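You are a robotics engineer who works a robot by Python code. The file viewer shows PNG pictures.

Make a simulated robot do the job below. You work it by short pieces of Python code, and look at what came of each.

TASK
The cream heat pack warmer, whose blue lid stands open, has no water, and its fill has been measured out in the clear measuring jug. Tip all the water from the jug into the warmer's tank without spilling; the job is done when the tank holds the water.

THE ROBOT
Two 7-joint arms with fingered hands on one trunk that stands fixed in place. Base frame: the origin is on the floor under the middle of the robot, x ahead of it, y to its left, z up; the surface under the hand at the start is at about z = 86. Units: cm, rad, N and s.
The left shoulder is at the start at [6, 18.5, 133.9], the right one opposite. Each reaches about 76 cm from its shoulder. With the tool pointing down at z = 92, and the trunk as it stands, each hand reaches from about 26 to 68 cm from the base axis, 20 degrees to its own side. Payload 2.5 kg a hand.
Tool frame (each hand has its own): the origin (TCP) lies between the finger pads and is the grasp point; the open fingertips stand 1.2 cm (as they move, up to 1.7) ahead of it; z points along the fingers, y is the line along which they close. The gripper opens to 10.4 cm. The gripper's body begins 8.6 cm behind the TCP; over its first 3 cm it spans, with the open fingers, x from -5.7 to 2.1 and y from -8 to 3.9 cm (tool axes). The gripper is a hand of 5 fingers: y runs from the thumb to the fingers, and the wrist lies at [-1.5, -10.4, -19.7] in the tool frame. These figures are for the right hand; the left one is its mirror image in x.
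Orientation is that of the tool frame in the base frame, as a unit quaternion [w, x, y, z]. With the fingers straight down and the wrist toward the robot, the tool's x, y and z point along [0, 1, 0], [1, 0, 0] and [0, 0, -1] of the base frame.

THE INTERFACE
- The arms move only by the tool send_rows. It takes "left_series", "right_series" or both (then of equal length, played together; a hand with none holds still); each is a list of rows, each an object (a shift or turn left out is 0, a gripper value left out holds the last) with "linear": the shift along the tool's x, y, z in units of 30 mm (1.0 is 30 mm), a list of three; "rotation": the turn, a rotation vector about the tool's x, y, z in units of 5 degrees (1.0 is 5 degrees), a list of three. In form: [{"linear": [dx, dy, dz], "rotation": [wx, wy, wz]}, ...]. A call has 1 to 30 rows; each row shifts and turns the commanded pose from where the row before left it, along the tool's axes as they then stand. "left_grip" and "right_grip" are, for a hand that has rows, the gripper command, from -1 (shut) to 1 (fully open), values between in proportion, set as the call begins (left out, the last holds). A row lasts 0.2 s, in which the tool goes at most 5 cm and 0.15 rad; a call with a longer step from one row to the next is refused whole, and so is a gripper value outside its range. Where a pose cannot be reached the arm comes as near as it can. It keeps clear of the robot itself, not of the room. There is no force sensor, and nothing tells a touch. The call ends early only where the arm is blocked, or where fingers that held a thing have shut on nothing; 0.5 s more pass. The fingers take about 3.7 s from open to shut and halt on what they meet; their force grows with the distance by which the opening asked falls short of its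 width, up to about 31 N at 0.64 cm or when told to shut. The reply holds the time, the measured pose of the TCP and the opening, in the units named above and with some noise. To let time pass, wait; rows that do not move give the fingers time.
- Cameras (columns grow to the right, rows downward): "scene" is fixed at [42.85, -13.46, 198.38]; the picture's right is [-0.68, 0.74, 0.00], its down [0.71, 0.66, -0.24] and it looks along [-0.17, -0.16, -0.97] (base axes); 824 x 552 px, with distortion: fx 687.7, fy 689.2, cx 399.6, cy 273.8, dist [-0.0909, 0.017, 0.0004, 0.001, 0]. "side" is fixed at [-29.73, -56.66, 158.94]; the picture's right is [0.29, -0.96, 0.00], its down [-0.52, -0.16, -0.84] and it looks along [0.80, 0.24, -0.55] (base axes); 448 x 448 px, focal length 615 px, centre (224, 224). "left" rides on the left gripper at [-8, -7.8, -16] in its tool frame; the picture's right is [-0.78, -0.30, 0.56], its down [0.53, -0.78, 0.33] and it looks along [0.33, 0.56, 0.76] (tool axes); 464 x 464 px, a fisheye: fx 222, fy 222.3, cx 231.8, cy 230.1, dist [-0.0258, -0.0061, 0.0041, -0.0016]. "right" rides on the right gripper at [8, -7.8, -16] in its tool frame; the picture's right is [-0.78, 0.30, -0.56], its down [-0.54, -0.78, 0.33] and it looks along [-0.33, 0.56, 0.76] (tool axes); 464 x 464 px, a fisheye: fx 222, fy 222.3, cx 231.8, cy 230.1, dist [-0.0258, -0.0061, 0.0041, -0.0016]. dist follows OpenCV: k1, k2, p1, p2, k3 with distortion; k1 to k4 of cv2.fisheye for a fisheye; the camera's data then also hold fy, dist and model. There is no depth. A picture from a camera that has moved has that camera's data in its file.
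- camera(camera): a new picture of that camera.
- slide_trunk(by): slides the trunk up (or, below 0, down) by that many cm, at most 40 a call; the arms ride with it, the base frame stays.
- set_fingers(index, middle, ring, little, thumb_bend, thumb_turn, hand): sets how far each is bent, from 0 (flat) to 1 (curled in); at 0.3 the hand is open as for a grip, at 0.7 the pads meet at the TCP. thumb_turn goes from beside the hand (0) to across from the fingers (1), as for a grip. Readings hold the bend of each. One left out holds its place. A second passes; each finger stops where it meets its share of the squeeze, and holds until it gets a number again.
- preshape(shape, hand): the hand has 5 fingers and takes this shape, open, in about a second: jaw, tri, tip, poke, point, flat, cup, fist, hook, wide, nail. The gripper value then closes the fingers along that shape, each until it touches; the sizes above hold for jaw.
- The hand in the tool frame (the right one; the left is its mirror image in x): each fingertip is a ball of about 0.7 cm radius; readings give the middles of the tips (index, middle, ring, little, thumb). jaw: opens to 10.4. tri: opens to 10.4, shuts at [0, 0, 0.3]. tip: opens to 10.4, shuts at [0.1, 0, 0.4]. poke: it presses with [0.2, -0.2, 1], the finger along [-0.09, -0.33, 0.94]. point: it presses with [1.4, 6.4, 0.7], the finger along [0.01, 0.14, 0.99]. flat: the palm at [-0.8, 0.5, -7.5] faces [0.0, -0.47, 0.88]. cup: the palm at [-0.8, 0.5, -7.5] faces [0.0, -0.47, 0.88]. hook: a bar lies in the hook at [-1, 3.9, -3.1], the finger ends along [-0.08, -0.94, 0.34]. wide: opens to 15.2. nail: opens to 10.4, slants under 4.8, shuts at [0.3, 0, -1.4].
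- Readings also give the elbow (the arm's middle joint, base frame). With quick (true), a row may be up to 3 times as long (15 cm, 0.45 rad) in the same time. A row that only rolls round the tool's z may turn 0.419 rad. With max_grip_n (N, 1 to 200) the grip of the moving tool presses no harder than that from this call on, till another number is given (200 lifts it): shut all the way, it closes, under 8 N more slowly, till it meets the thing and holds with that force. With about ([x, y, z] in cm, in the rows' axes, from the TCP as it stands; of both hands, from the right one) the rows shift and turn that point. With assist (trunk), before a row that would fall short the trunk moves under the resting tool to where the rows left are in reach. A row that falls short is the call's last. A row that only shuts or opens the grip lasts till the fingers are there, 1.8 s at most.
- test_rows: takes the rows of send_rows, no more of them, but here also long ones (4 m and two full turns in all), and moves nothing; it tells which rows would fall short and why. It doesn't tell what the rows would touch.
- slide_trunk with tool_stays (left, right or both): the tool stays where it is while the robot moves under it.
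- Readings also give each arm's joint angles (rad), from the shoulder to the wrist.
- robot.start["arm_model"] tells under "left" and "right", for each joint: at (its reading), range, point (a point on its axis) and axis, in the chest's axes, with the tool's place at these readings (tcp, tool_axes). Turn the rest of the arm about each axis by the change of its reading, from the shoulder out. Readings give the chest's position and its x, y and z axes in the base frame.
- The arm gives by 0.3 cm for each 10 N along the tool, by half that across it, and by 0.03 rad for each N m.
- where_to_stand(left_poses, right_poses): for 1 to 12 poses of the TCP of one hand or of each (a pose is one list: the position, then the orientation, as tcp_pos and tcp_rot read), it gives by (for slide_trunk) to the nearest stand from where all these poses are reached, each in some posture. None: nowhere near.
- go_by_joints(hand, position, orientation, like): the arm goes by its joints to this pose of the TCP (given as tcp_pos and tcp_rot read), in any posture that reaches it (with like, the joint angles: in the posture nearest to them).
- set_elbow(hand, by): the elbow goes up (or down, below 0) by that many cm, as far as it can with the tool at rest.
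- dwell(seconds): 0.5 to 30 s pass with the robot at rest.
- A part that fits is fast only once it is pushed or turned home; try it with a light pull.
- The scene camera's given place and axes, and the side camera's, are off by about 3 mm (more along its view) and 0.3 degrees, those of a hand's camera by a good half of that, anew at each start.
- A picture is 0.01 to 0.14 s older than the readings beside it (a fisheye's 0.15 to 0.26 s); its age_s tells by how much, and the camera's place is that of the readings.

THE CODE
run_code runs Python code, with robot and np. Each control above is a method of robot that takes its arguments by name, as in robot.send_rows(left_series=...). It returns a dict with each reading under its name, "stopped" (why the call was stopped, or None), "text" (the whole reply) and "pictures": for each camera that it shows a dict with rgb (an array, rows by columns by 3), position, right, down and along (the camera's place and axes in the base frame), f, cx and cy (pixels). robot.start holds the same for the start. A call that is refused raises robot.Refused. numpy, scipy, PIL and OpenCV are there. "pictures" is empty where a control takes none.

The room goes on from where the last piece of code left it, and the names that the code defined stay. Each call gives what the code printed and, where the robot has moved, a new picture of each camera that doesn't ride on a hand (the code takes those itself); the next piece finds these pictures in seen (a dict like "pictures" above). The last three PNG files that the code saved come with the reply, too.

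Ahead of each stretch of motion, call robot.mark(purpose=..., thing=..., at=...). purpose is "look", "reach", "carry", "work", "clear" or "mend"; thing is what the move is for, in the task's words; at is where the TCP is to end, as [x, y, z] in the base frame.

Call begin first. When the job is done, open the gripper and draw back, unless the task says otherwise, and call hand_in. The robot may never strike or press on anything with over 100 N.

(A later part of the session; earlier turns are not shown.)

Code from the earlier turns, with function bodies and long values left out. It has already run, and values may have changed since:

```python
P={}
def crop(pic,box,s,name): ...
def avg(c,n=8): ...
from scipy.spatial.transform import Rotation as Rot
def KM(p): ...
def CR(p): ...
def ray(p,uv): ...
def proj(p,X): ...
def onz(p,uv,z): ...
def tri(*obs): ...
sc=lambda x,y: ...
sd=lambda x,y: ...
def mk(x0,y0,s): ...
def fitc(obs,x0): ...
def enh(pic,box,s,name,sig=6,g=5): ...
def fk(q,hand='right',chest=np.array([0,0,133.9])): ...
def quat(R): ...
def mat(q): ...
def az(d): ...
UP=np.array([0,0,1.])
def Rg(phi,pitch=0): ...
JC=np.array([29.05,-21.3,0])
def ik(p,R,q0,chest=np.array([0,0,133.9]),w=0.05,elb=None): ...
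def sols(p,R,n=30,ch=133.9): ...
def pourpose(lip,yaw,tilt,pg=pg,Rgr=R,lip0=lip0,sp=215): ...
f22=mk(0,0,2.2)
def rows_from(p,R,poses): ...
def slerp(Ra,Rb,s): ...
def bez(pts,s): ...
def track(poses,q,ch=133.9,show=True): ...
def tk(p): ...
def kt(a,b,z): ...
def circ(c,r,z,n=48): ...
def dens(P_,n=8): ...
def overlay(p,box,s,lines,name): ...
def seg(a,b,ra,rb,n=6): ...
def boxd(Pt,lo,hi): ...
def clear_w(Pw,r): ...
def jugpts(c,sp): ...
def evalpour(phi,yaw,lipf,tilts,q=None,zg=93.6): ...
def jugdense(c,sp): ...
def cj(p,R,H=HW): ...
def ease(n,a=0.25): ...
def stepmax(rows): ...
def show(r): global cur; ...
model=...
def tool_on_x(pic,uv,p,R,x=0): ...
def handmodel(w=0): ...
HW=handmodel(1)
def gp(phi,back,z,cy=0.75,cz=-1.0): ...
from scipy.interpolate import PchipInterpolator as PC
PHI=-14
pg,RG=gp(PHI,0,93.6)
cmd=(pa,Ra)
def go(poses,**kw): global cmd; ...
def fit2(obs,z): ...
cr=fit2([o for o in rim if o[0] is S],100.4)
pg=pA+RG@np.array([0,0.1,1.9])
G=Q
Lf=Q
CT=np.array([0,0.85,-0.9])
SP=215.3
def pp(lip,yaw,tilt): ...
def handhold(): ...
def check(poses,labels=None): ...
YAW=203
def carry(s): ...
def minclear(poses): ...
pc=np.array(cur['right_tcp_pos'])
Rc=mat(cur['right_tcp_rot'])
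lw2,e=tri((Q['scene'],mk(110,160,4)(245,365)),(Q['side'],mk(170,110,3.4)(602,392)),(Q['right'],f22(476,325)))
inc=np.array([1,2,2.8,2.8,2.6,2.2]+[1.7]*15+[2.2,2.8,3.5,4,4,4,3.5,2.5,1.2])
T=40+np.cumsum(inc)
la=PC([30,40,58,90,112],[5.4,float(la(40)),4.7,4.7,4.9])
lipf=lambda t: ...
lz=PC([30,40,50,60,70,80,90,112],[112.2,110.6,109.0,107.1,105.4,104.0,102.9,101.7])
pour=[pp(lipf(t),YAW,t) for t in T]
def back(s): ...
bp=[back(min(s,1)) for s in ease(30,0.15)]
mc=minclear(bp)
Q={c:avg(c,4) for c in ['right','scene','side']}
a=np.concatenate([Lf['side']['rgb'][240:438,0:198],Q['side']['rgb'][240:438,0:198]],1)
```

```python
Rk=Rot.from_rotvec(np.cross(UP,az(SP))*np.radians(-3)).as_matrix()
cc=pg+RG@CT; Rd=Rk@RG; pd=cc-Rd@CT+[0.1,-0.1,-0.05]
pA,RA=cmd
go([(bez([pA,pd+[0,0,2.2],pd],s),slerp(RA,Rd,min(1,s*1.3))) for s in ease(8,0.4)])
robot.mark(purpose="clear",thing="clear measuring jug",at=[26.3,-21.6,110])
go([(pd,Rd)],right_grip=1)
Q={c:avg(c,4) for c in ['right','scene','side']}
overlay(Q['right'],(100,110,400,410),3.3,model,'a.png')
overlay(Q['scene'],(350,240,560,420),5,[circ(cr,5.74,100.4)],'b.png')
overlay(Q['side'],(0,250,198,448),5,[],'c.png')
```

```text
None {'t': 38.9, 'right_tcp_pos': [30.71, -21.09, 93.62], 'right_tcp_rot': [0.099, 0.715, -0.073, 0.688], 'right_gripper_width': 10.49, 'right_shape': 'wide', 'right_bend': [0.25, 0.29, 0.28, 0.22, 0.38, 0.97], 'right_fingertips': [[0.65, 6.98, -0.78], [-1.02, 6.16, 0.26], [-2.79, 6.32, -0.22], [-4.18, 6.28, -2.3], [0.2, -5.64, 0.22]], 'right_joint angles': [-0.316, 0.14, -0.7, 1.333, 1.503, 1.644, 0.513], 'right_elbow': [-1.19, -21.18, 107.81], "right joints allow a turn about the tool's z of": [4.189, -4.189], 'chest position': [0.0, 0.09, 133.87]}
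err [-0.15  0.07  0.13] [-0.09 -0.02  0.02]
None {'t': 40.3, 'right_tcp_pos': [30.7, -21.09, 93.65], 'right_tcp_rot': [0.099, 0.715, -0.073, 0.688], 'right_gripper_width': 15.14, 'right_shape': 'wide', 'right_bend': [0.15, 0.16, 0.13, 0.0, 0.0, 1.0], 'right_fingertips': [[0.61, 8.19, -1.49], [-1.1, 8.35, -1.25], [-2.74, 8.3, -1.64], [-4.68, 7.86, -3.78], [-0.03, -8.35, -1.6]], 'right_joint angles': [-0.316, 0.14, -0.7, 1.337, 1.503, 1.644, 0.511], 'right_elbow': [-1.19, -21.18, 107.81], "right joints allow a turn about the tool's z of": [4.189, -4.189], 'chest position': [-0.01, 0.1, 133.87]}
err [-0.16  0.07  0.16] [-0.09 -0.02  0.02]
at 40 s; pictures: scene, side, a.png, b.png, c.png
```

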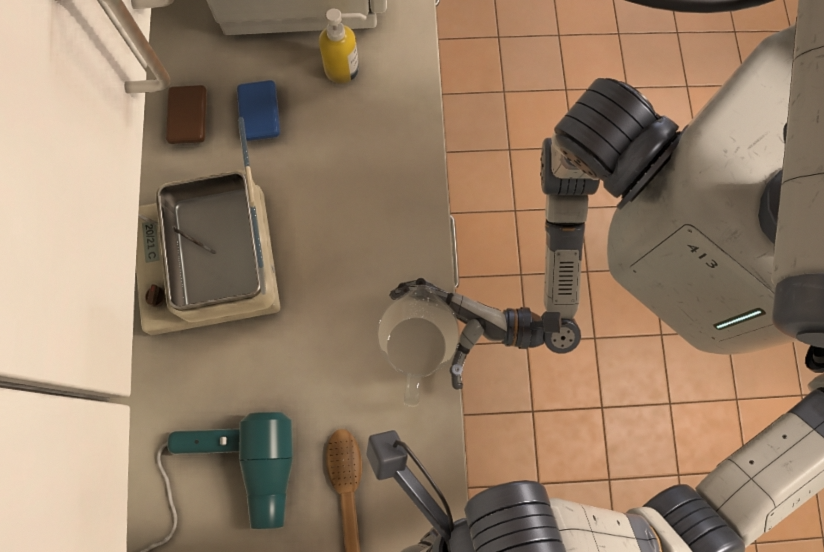

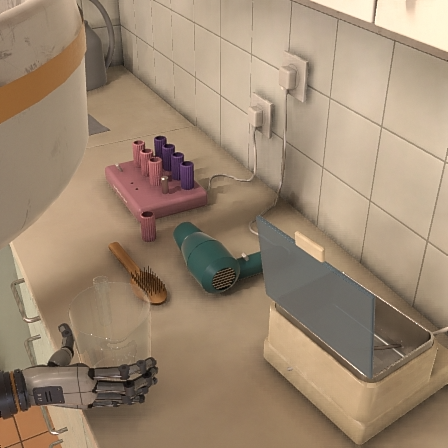

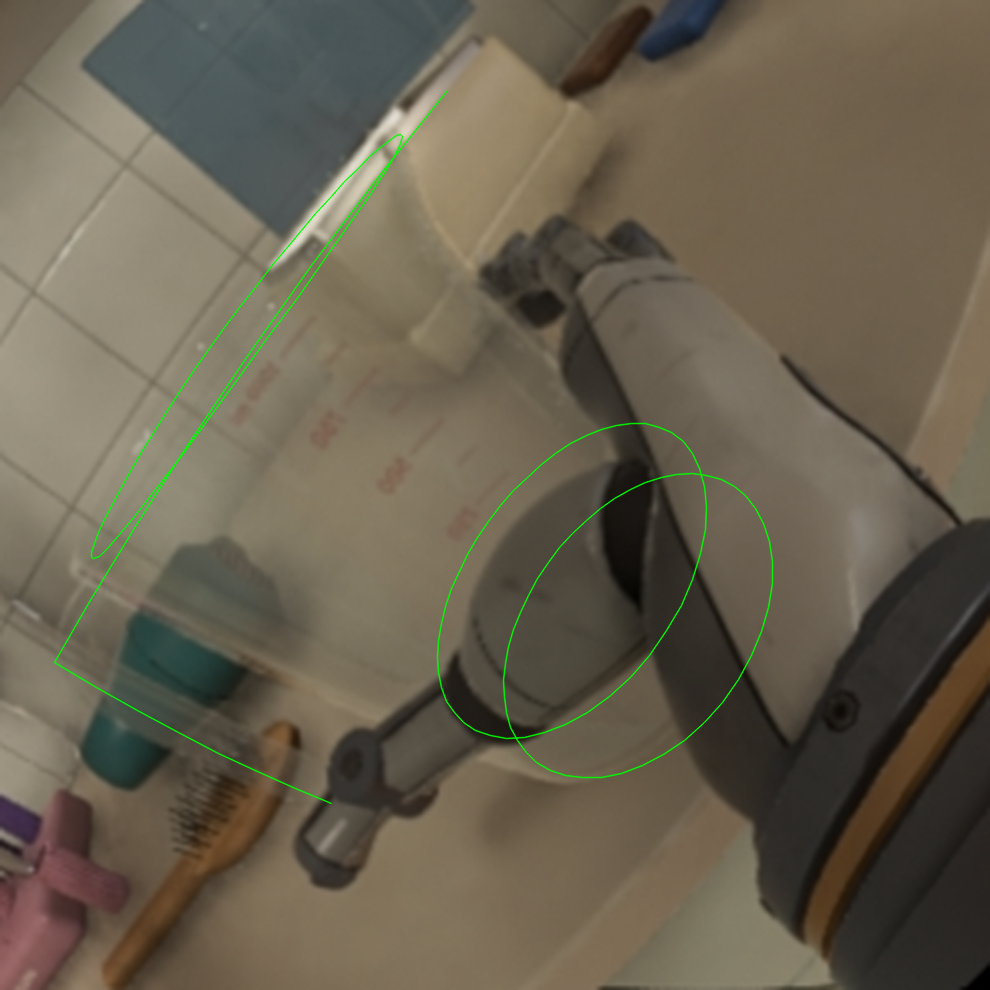

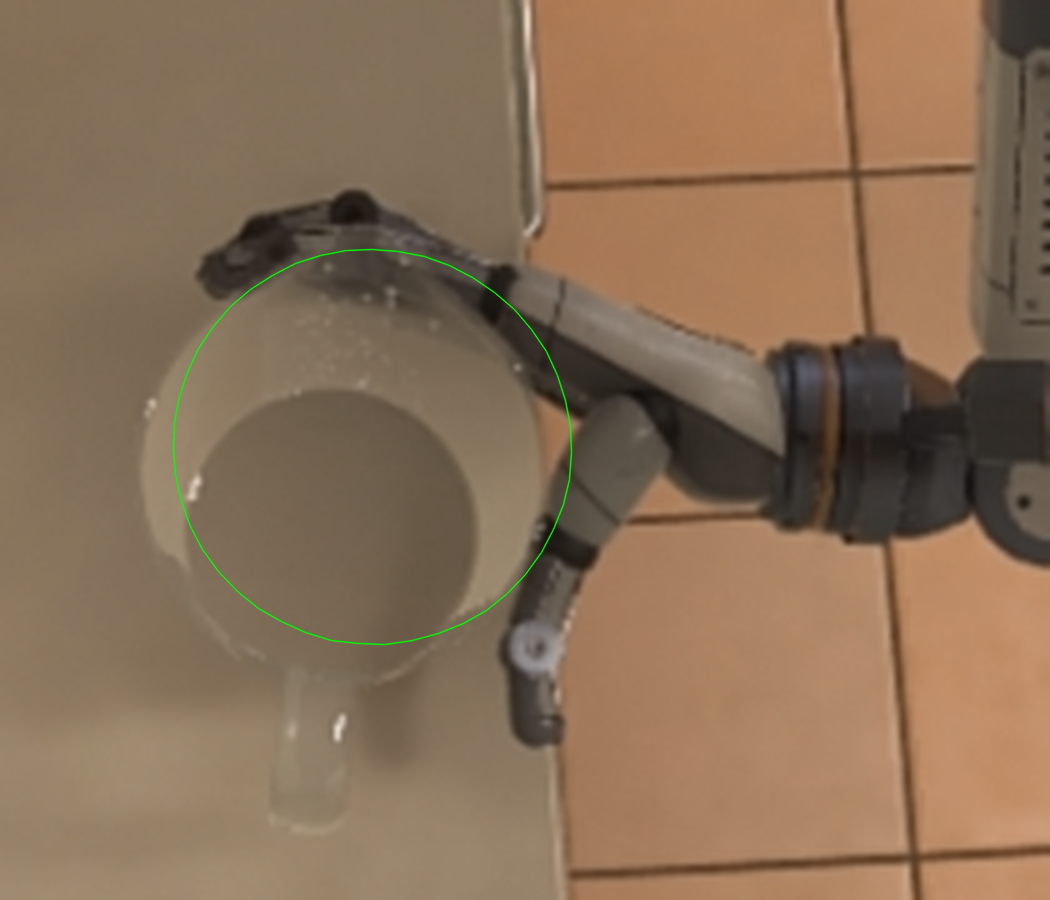

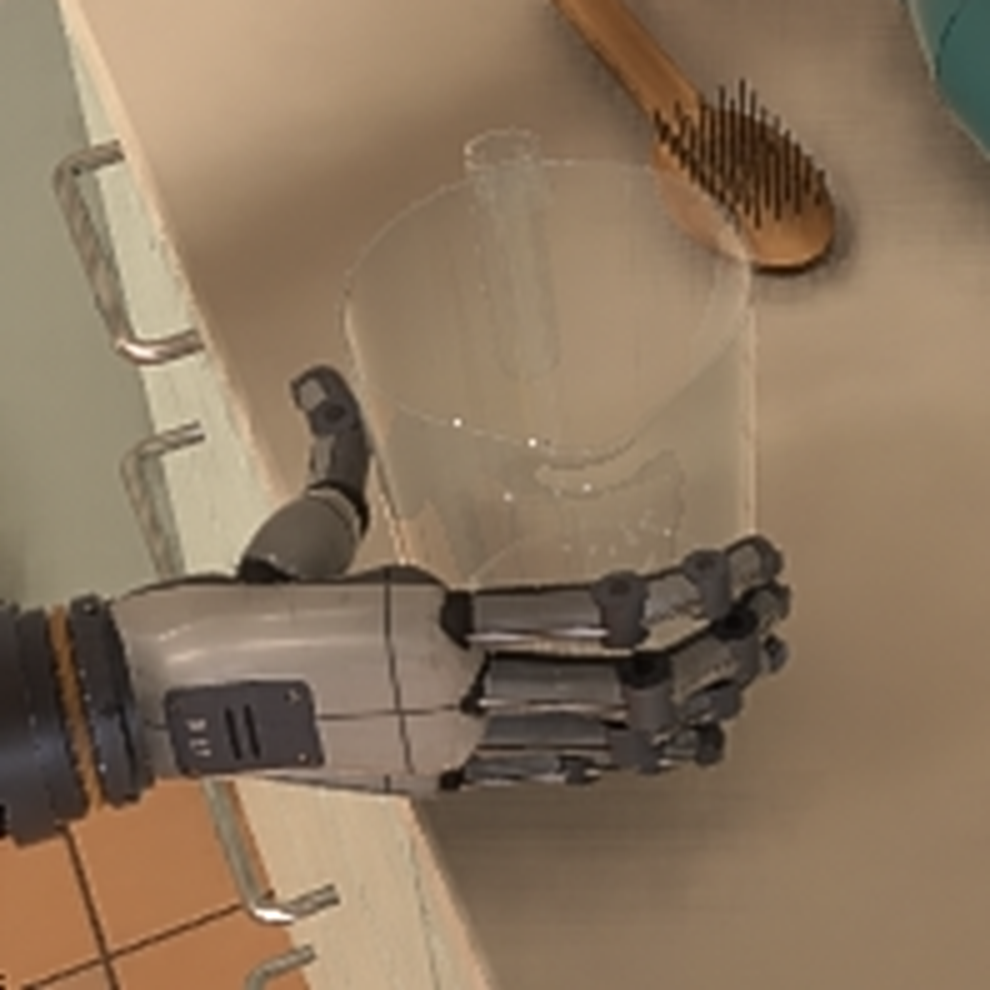

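```python
JD=jugdense(JC+[1.15,-0.1,0],215)
pA,RA=cmd
W=np.array([np.r_[pA,PHI],np.r_[gp(-12,2.3,94.3)[0],-12],np.r_[gp(-5,3.2,99.3,0.6)[0],-5],np.r_[gp(5,3.4,106,0.2)[0],5],np.r_[27.5,-25,112,15],np.r_[28.5,-29,117,22]])
dl=np.r_[0,np.cumsum(np.linalg.norm(np.diff(W[:,:3],axis=0),axis=1))]; f=PC(dl/dl[-1],W)
rp=[]
for s in ease(15,0.3):
    w=f(min(s,1)); rp.append((w[:3],slerp(Rk,np.eye(3),min(1,s*3))@Rg(w[3])))
print([cj(*x,HW)[0] for x in rp],stepmax(rows_from(*cmd,rp)))
robot.mark(purpose="clear",thing="clear measuring jug",at=[float(v) for v in rp[-1][0]])
go(rp)
Q={c:avg(c,6) for c in ['right','scene','side','left']}
a=np.concatenate([P['scene']['rgb'][140:420,120:330],Q['scene']['rgb'][140:420,120:330]],1); crop(a,(0,0,420,280),3.5,'a.png')
overlay(Q['side'],(0,200,248,448),4,[],'c.png')
```

```text
[0.4, 1.2, 2.2, 2.5, 1.7, 1.8, 2.2, 2.9, 4.9, 7.0, 9.3, 11.1, 12.4, 13.2, 13.5] (np.float64(3.080449218553812), np.float64(0.0723054448388918))
None {'t': 44.2, 'right_tcp_pos': [28.28, -28.98, 117.09], 'right_tcp_rot': [-0.135, 0.695, 0.133, 0.693], 'right_gripper_width': 15.15, 'right_shape': 'wide', 'right_bend': [0.14, 0.16, 0.13, 0.0, 0.0, 1.0], 'right_fingertips': [[0.61, 8.19, -1.49], [-1.1, 8.35, -1.25], [-2.74, 8.3, -1.64], [-4.68, 7.86, -3.78], [0.0, -8.3, -1.55]], 'right_joint angles': [-0.887, 1.66, -0.705, 2.515, 1.77, 1.838, 0.716], 'right_elbow': [7.83, -45.39, 133.62], "right joints allow a turn about the tool's z of": [0.0, -4.189], 'chest position': [-0.01, 0.1, 133.89]}
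err [-0.22  0.02  0.09] [ 0.13  0.19 -0.14]
at 44 s; pictures: scene, side, a.png, c.png
```

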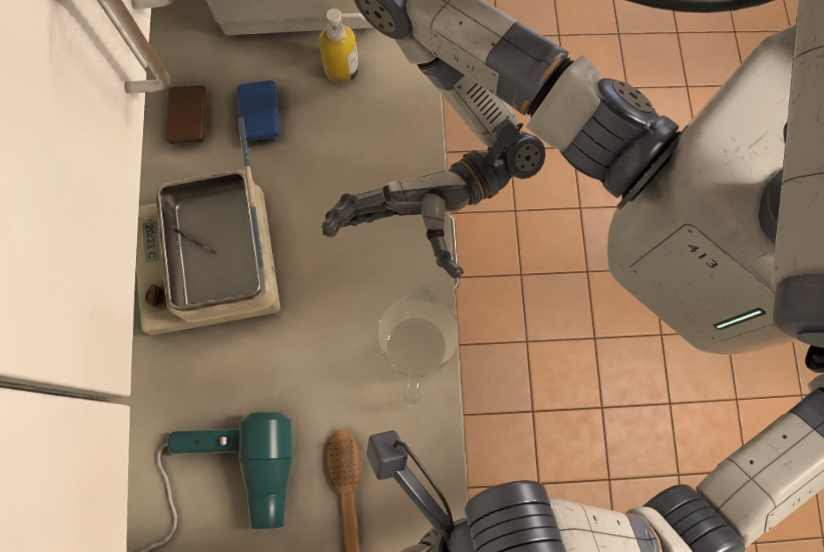

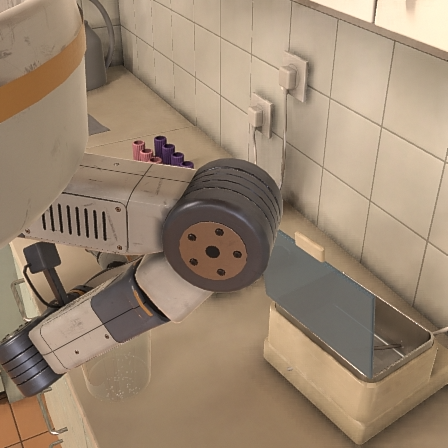

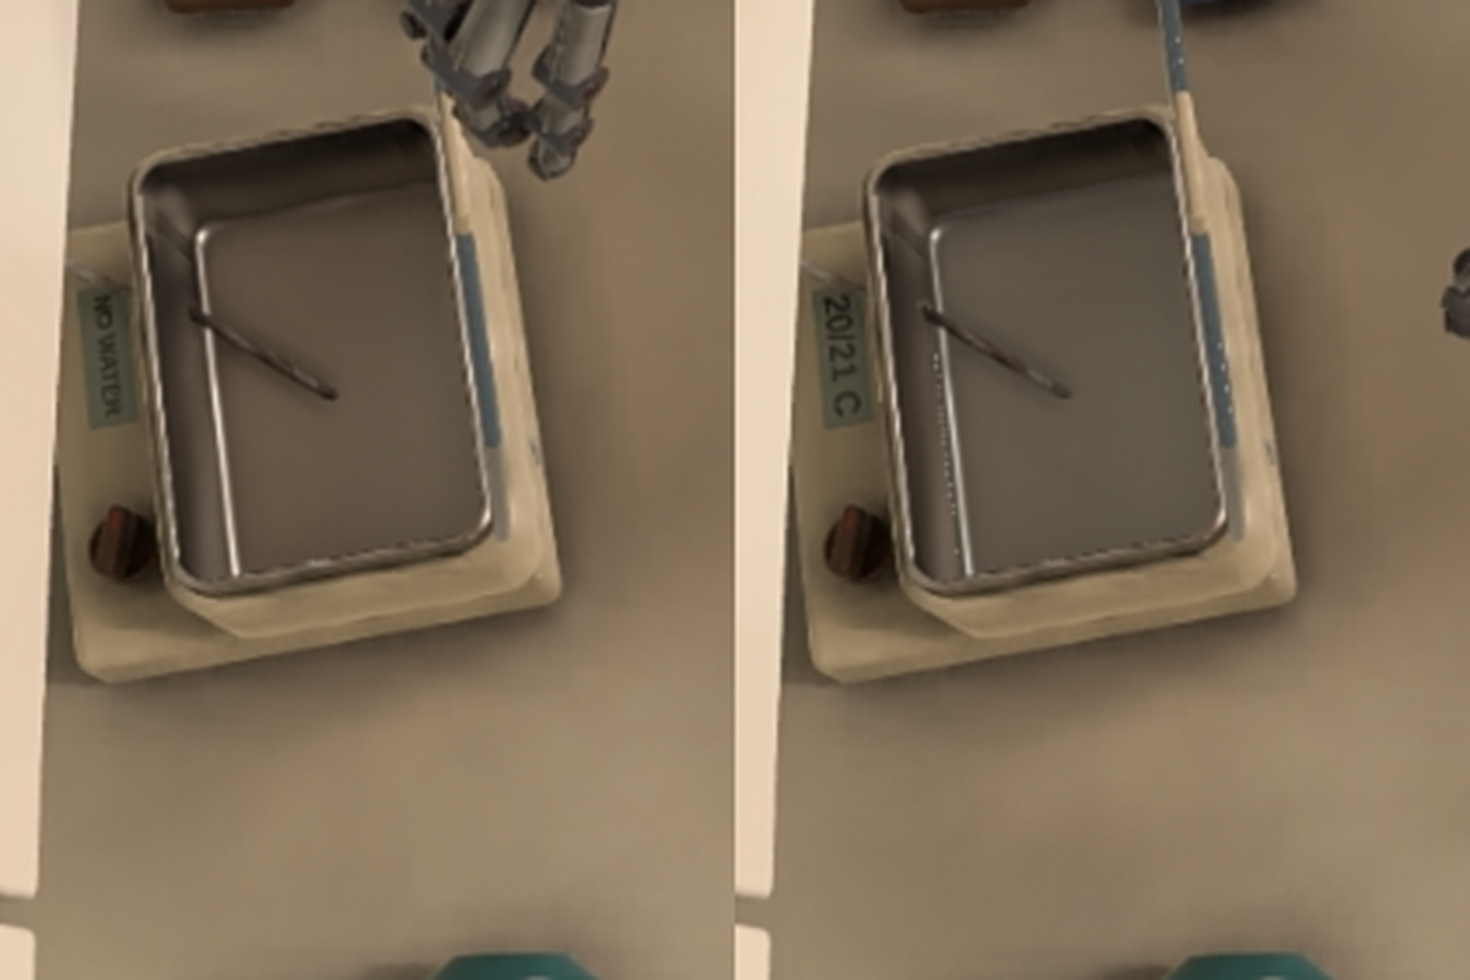

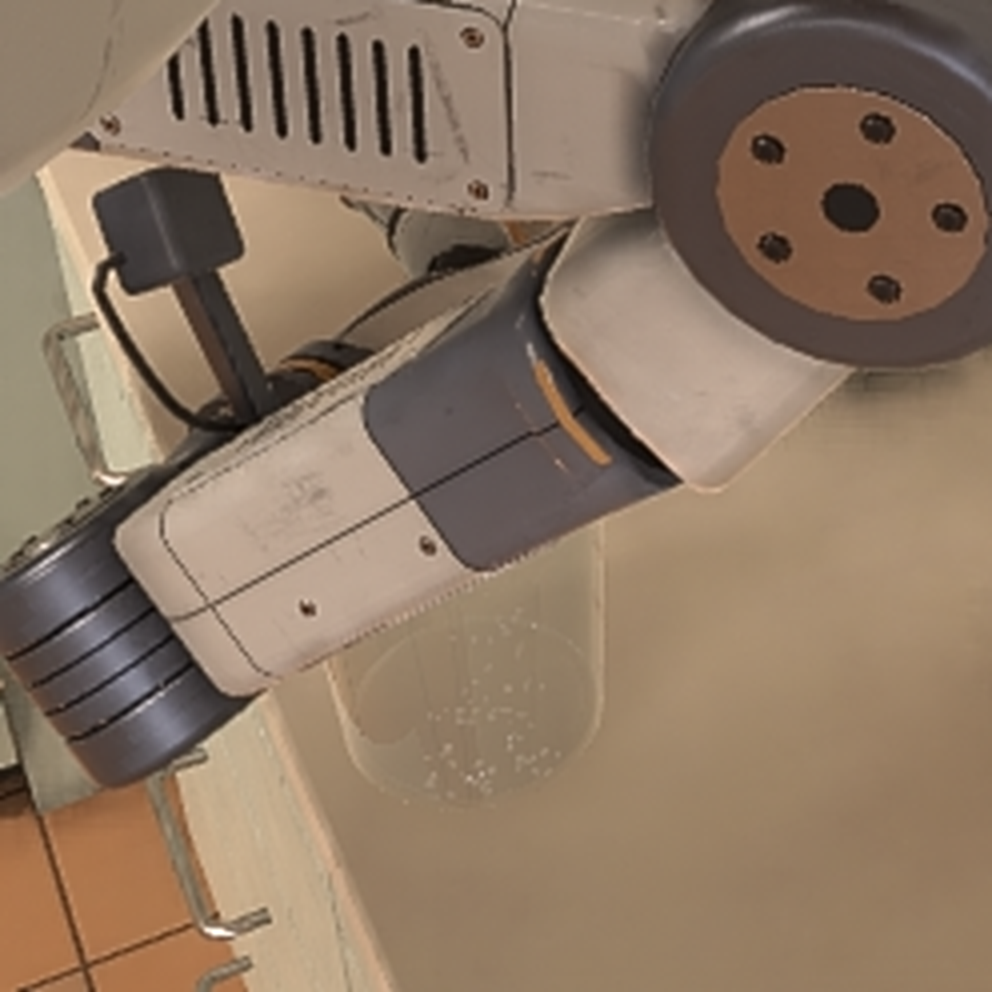

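Request:
hand_in()

```text
Handed in.
```

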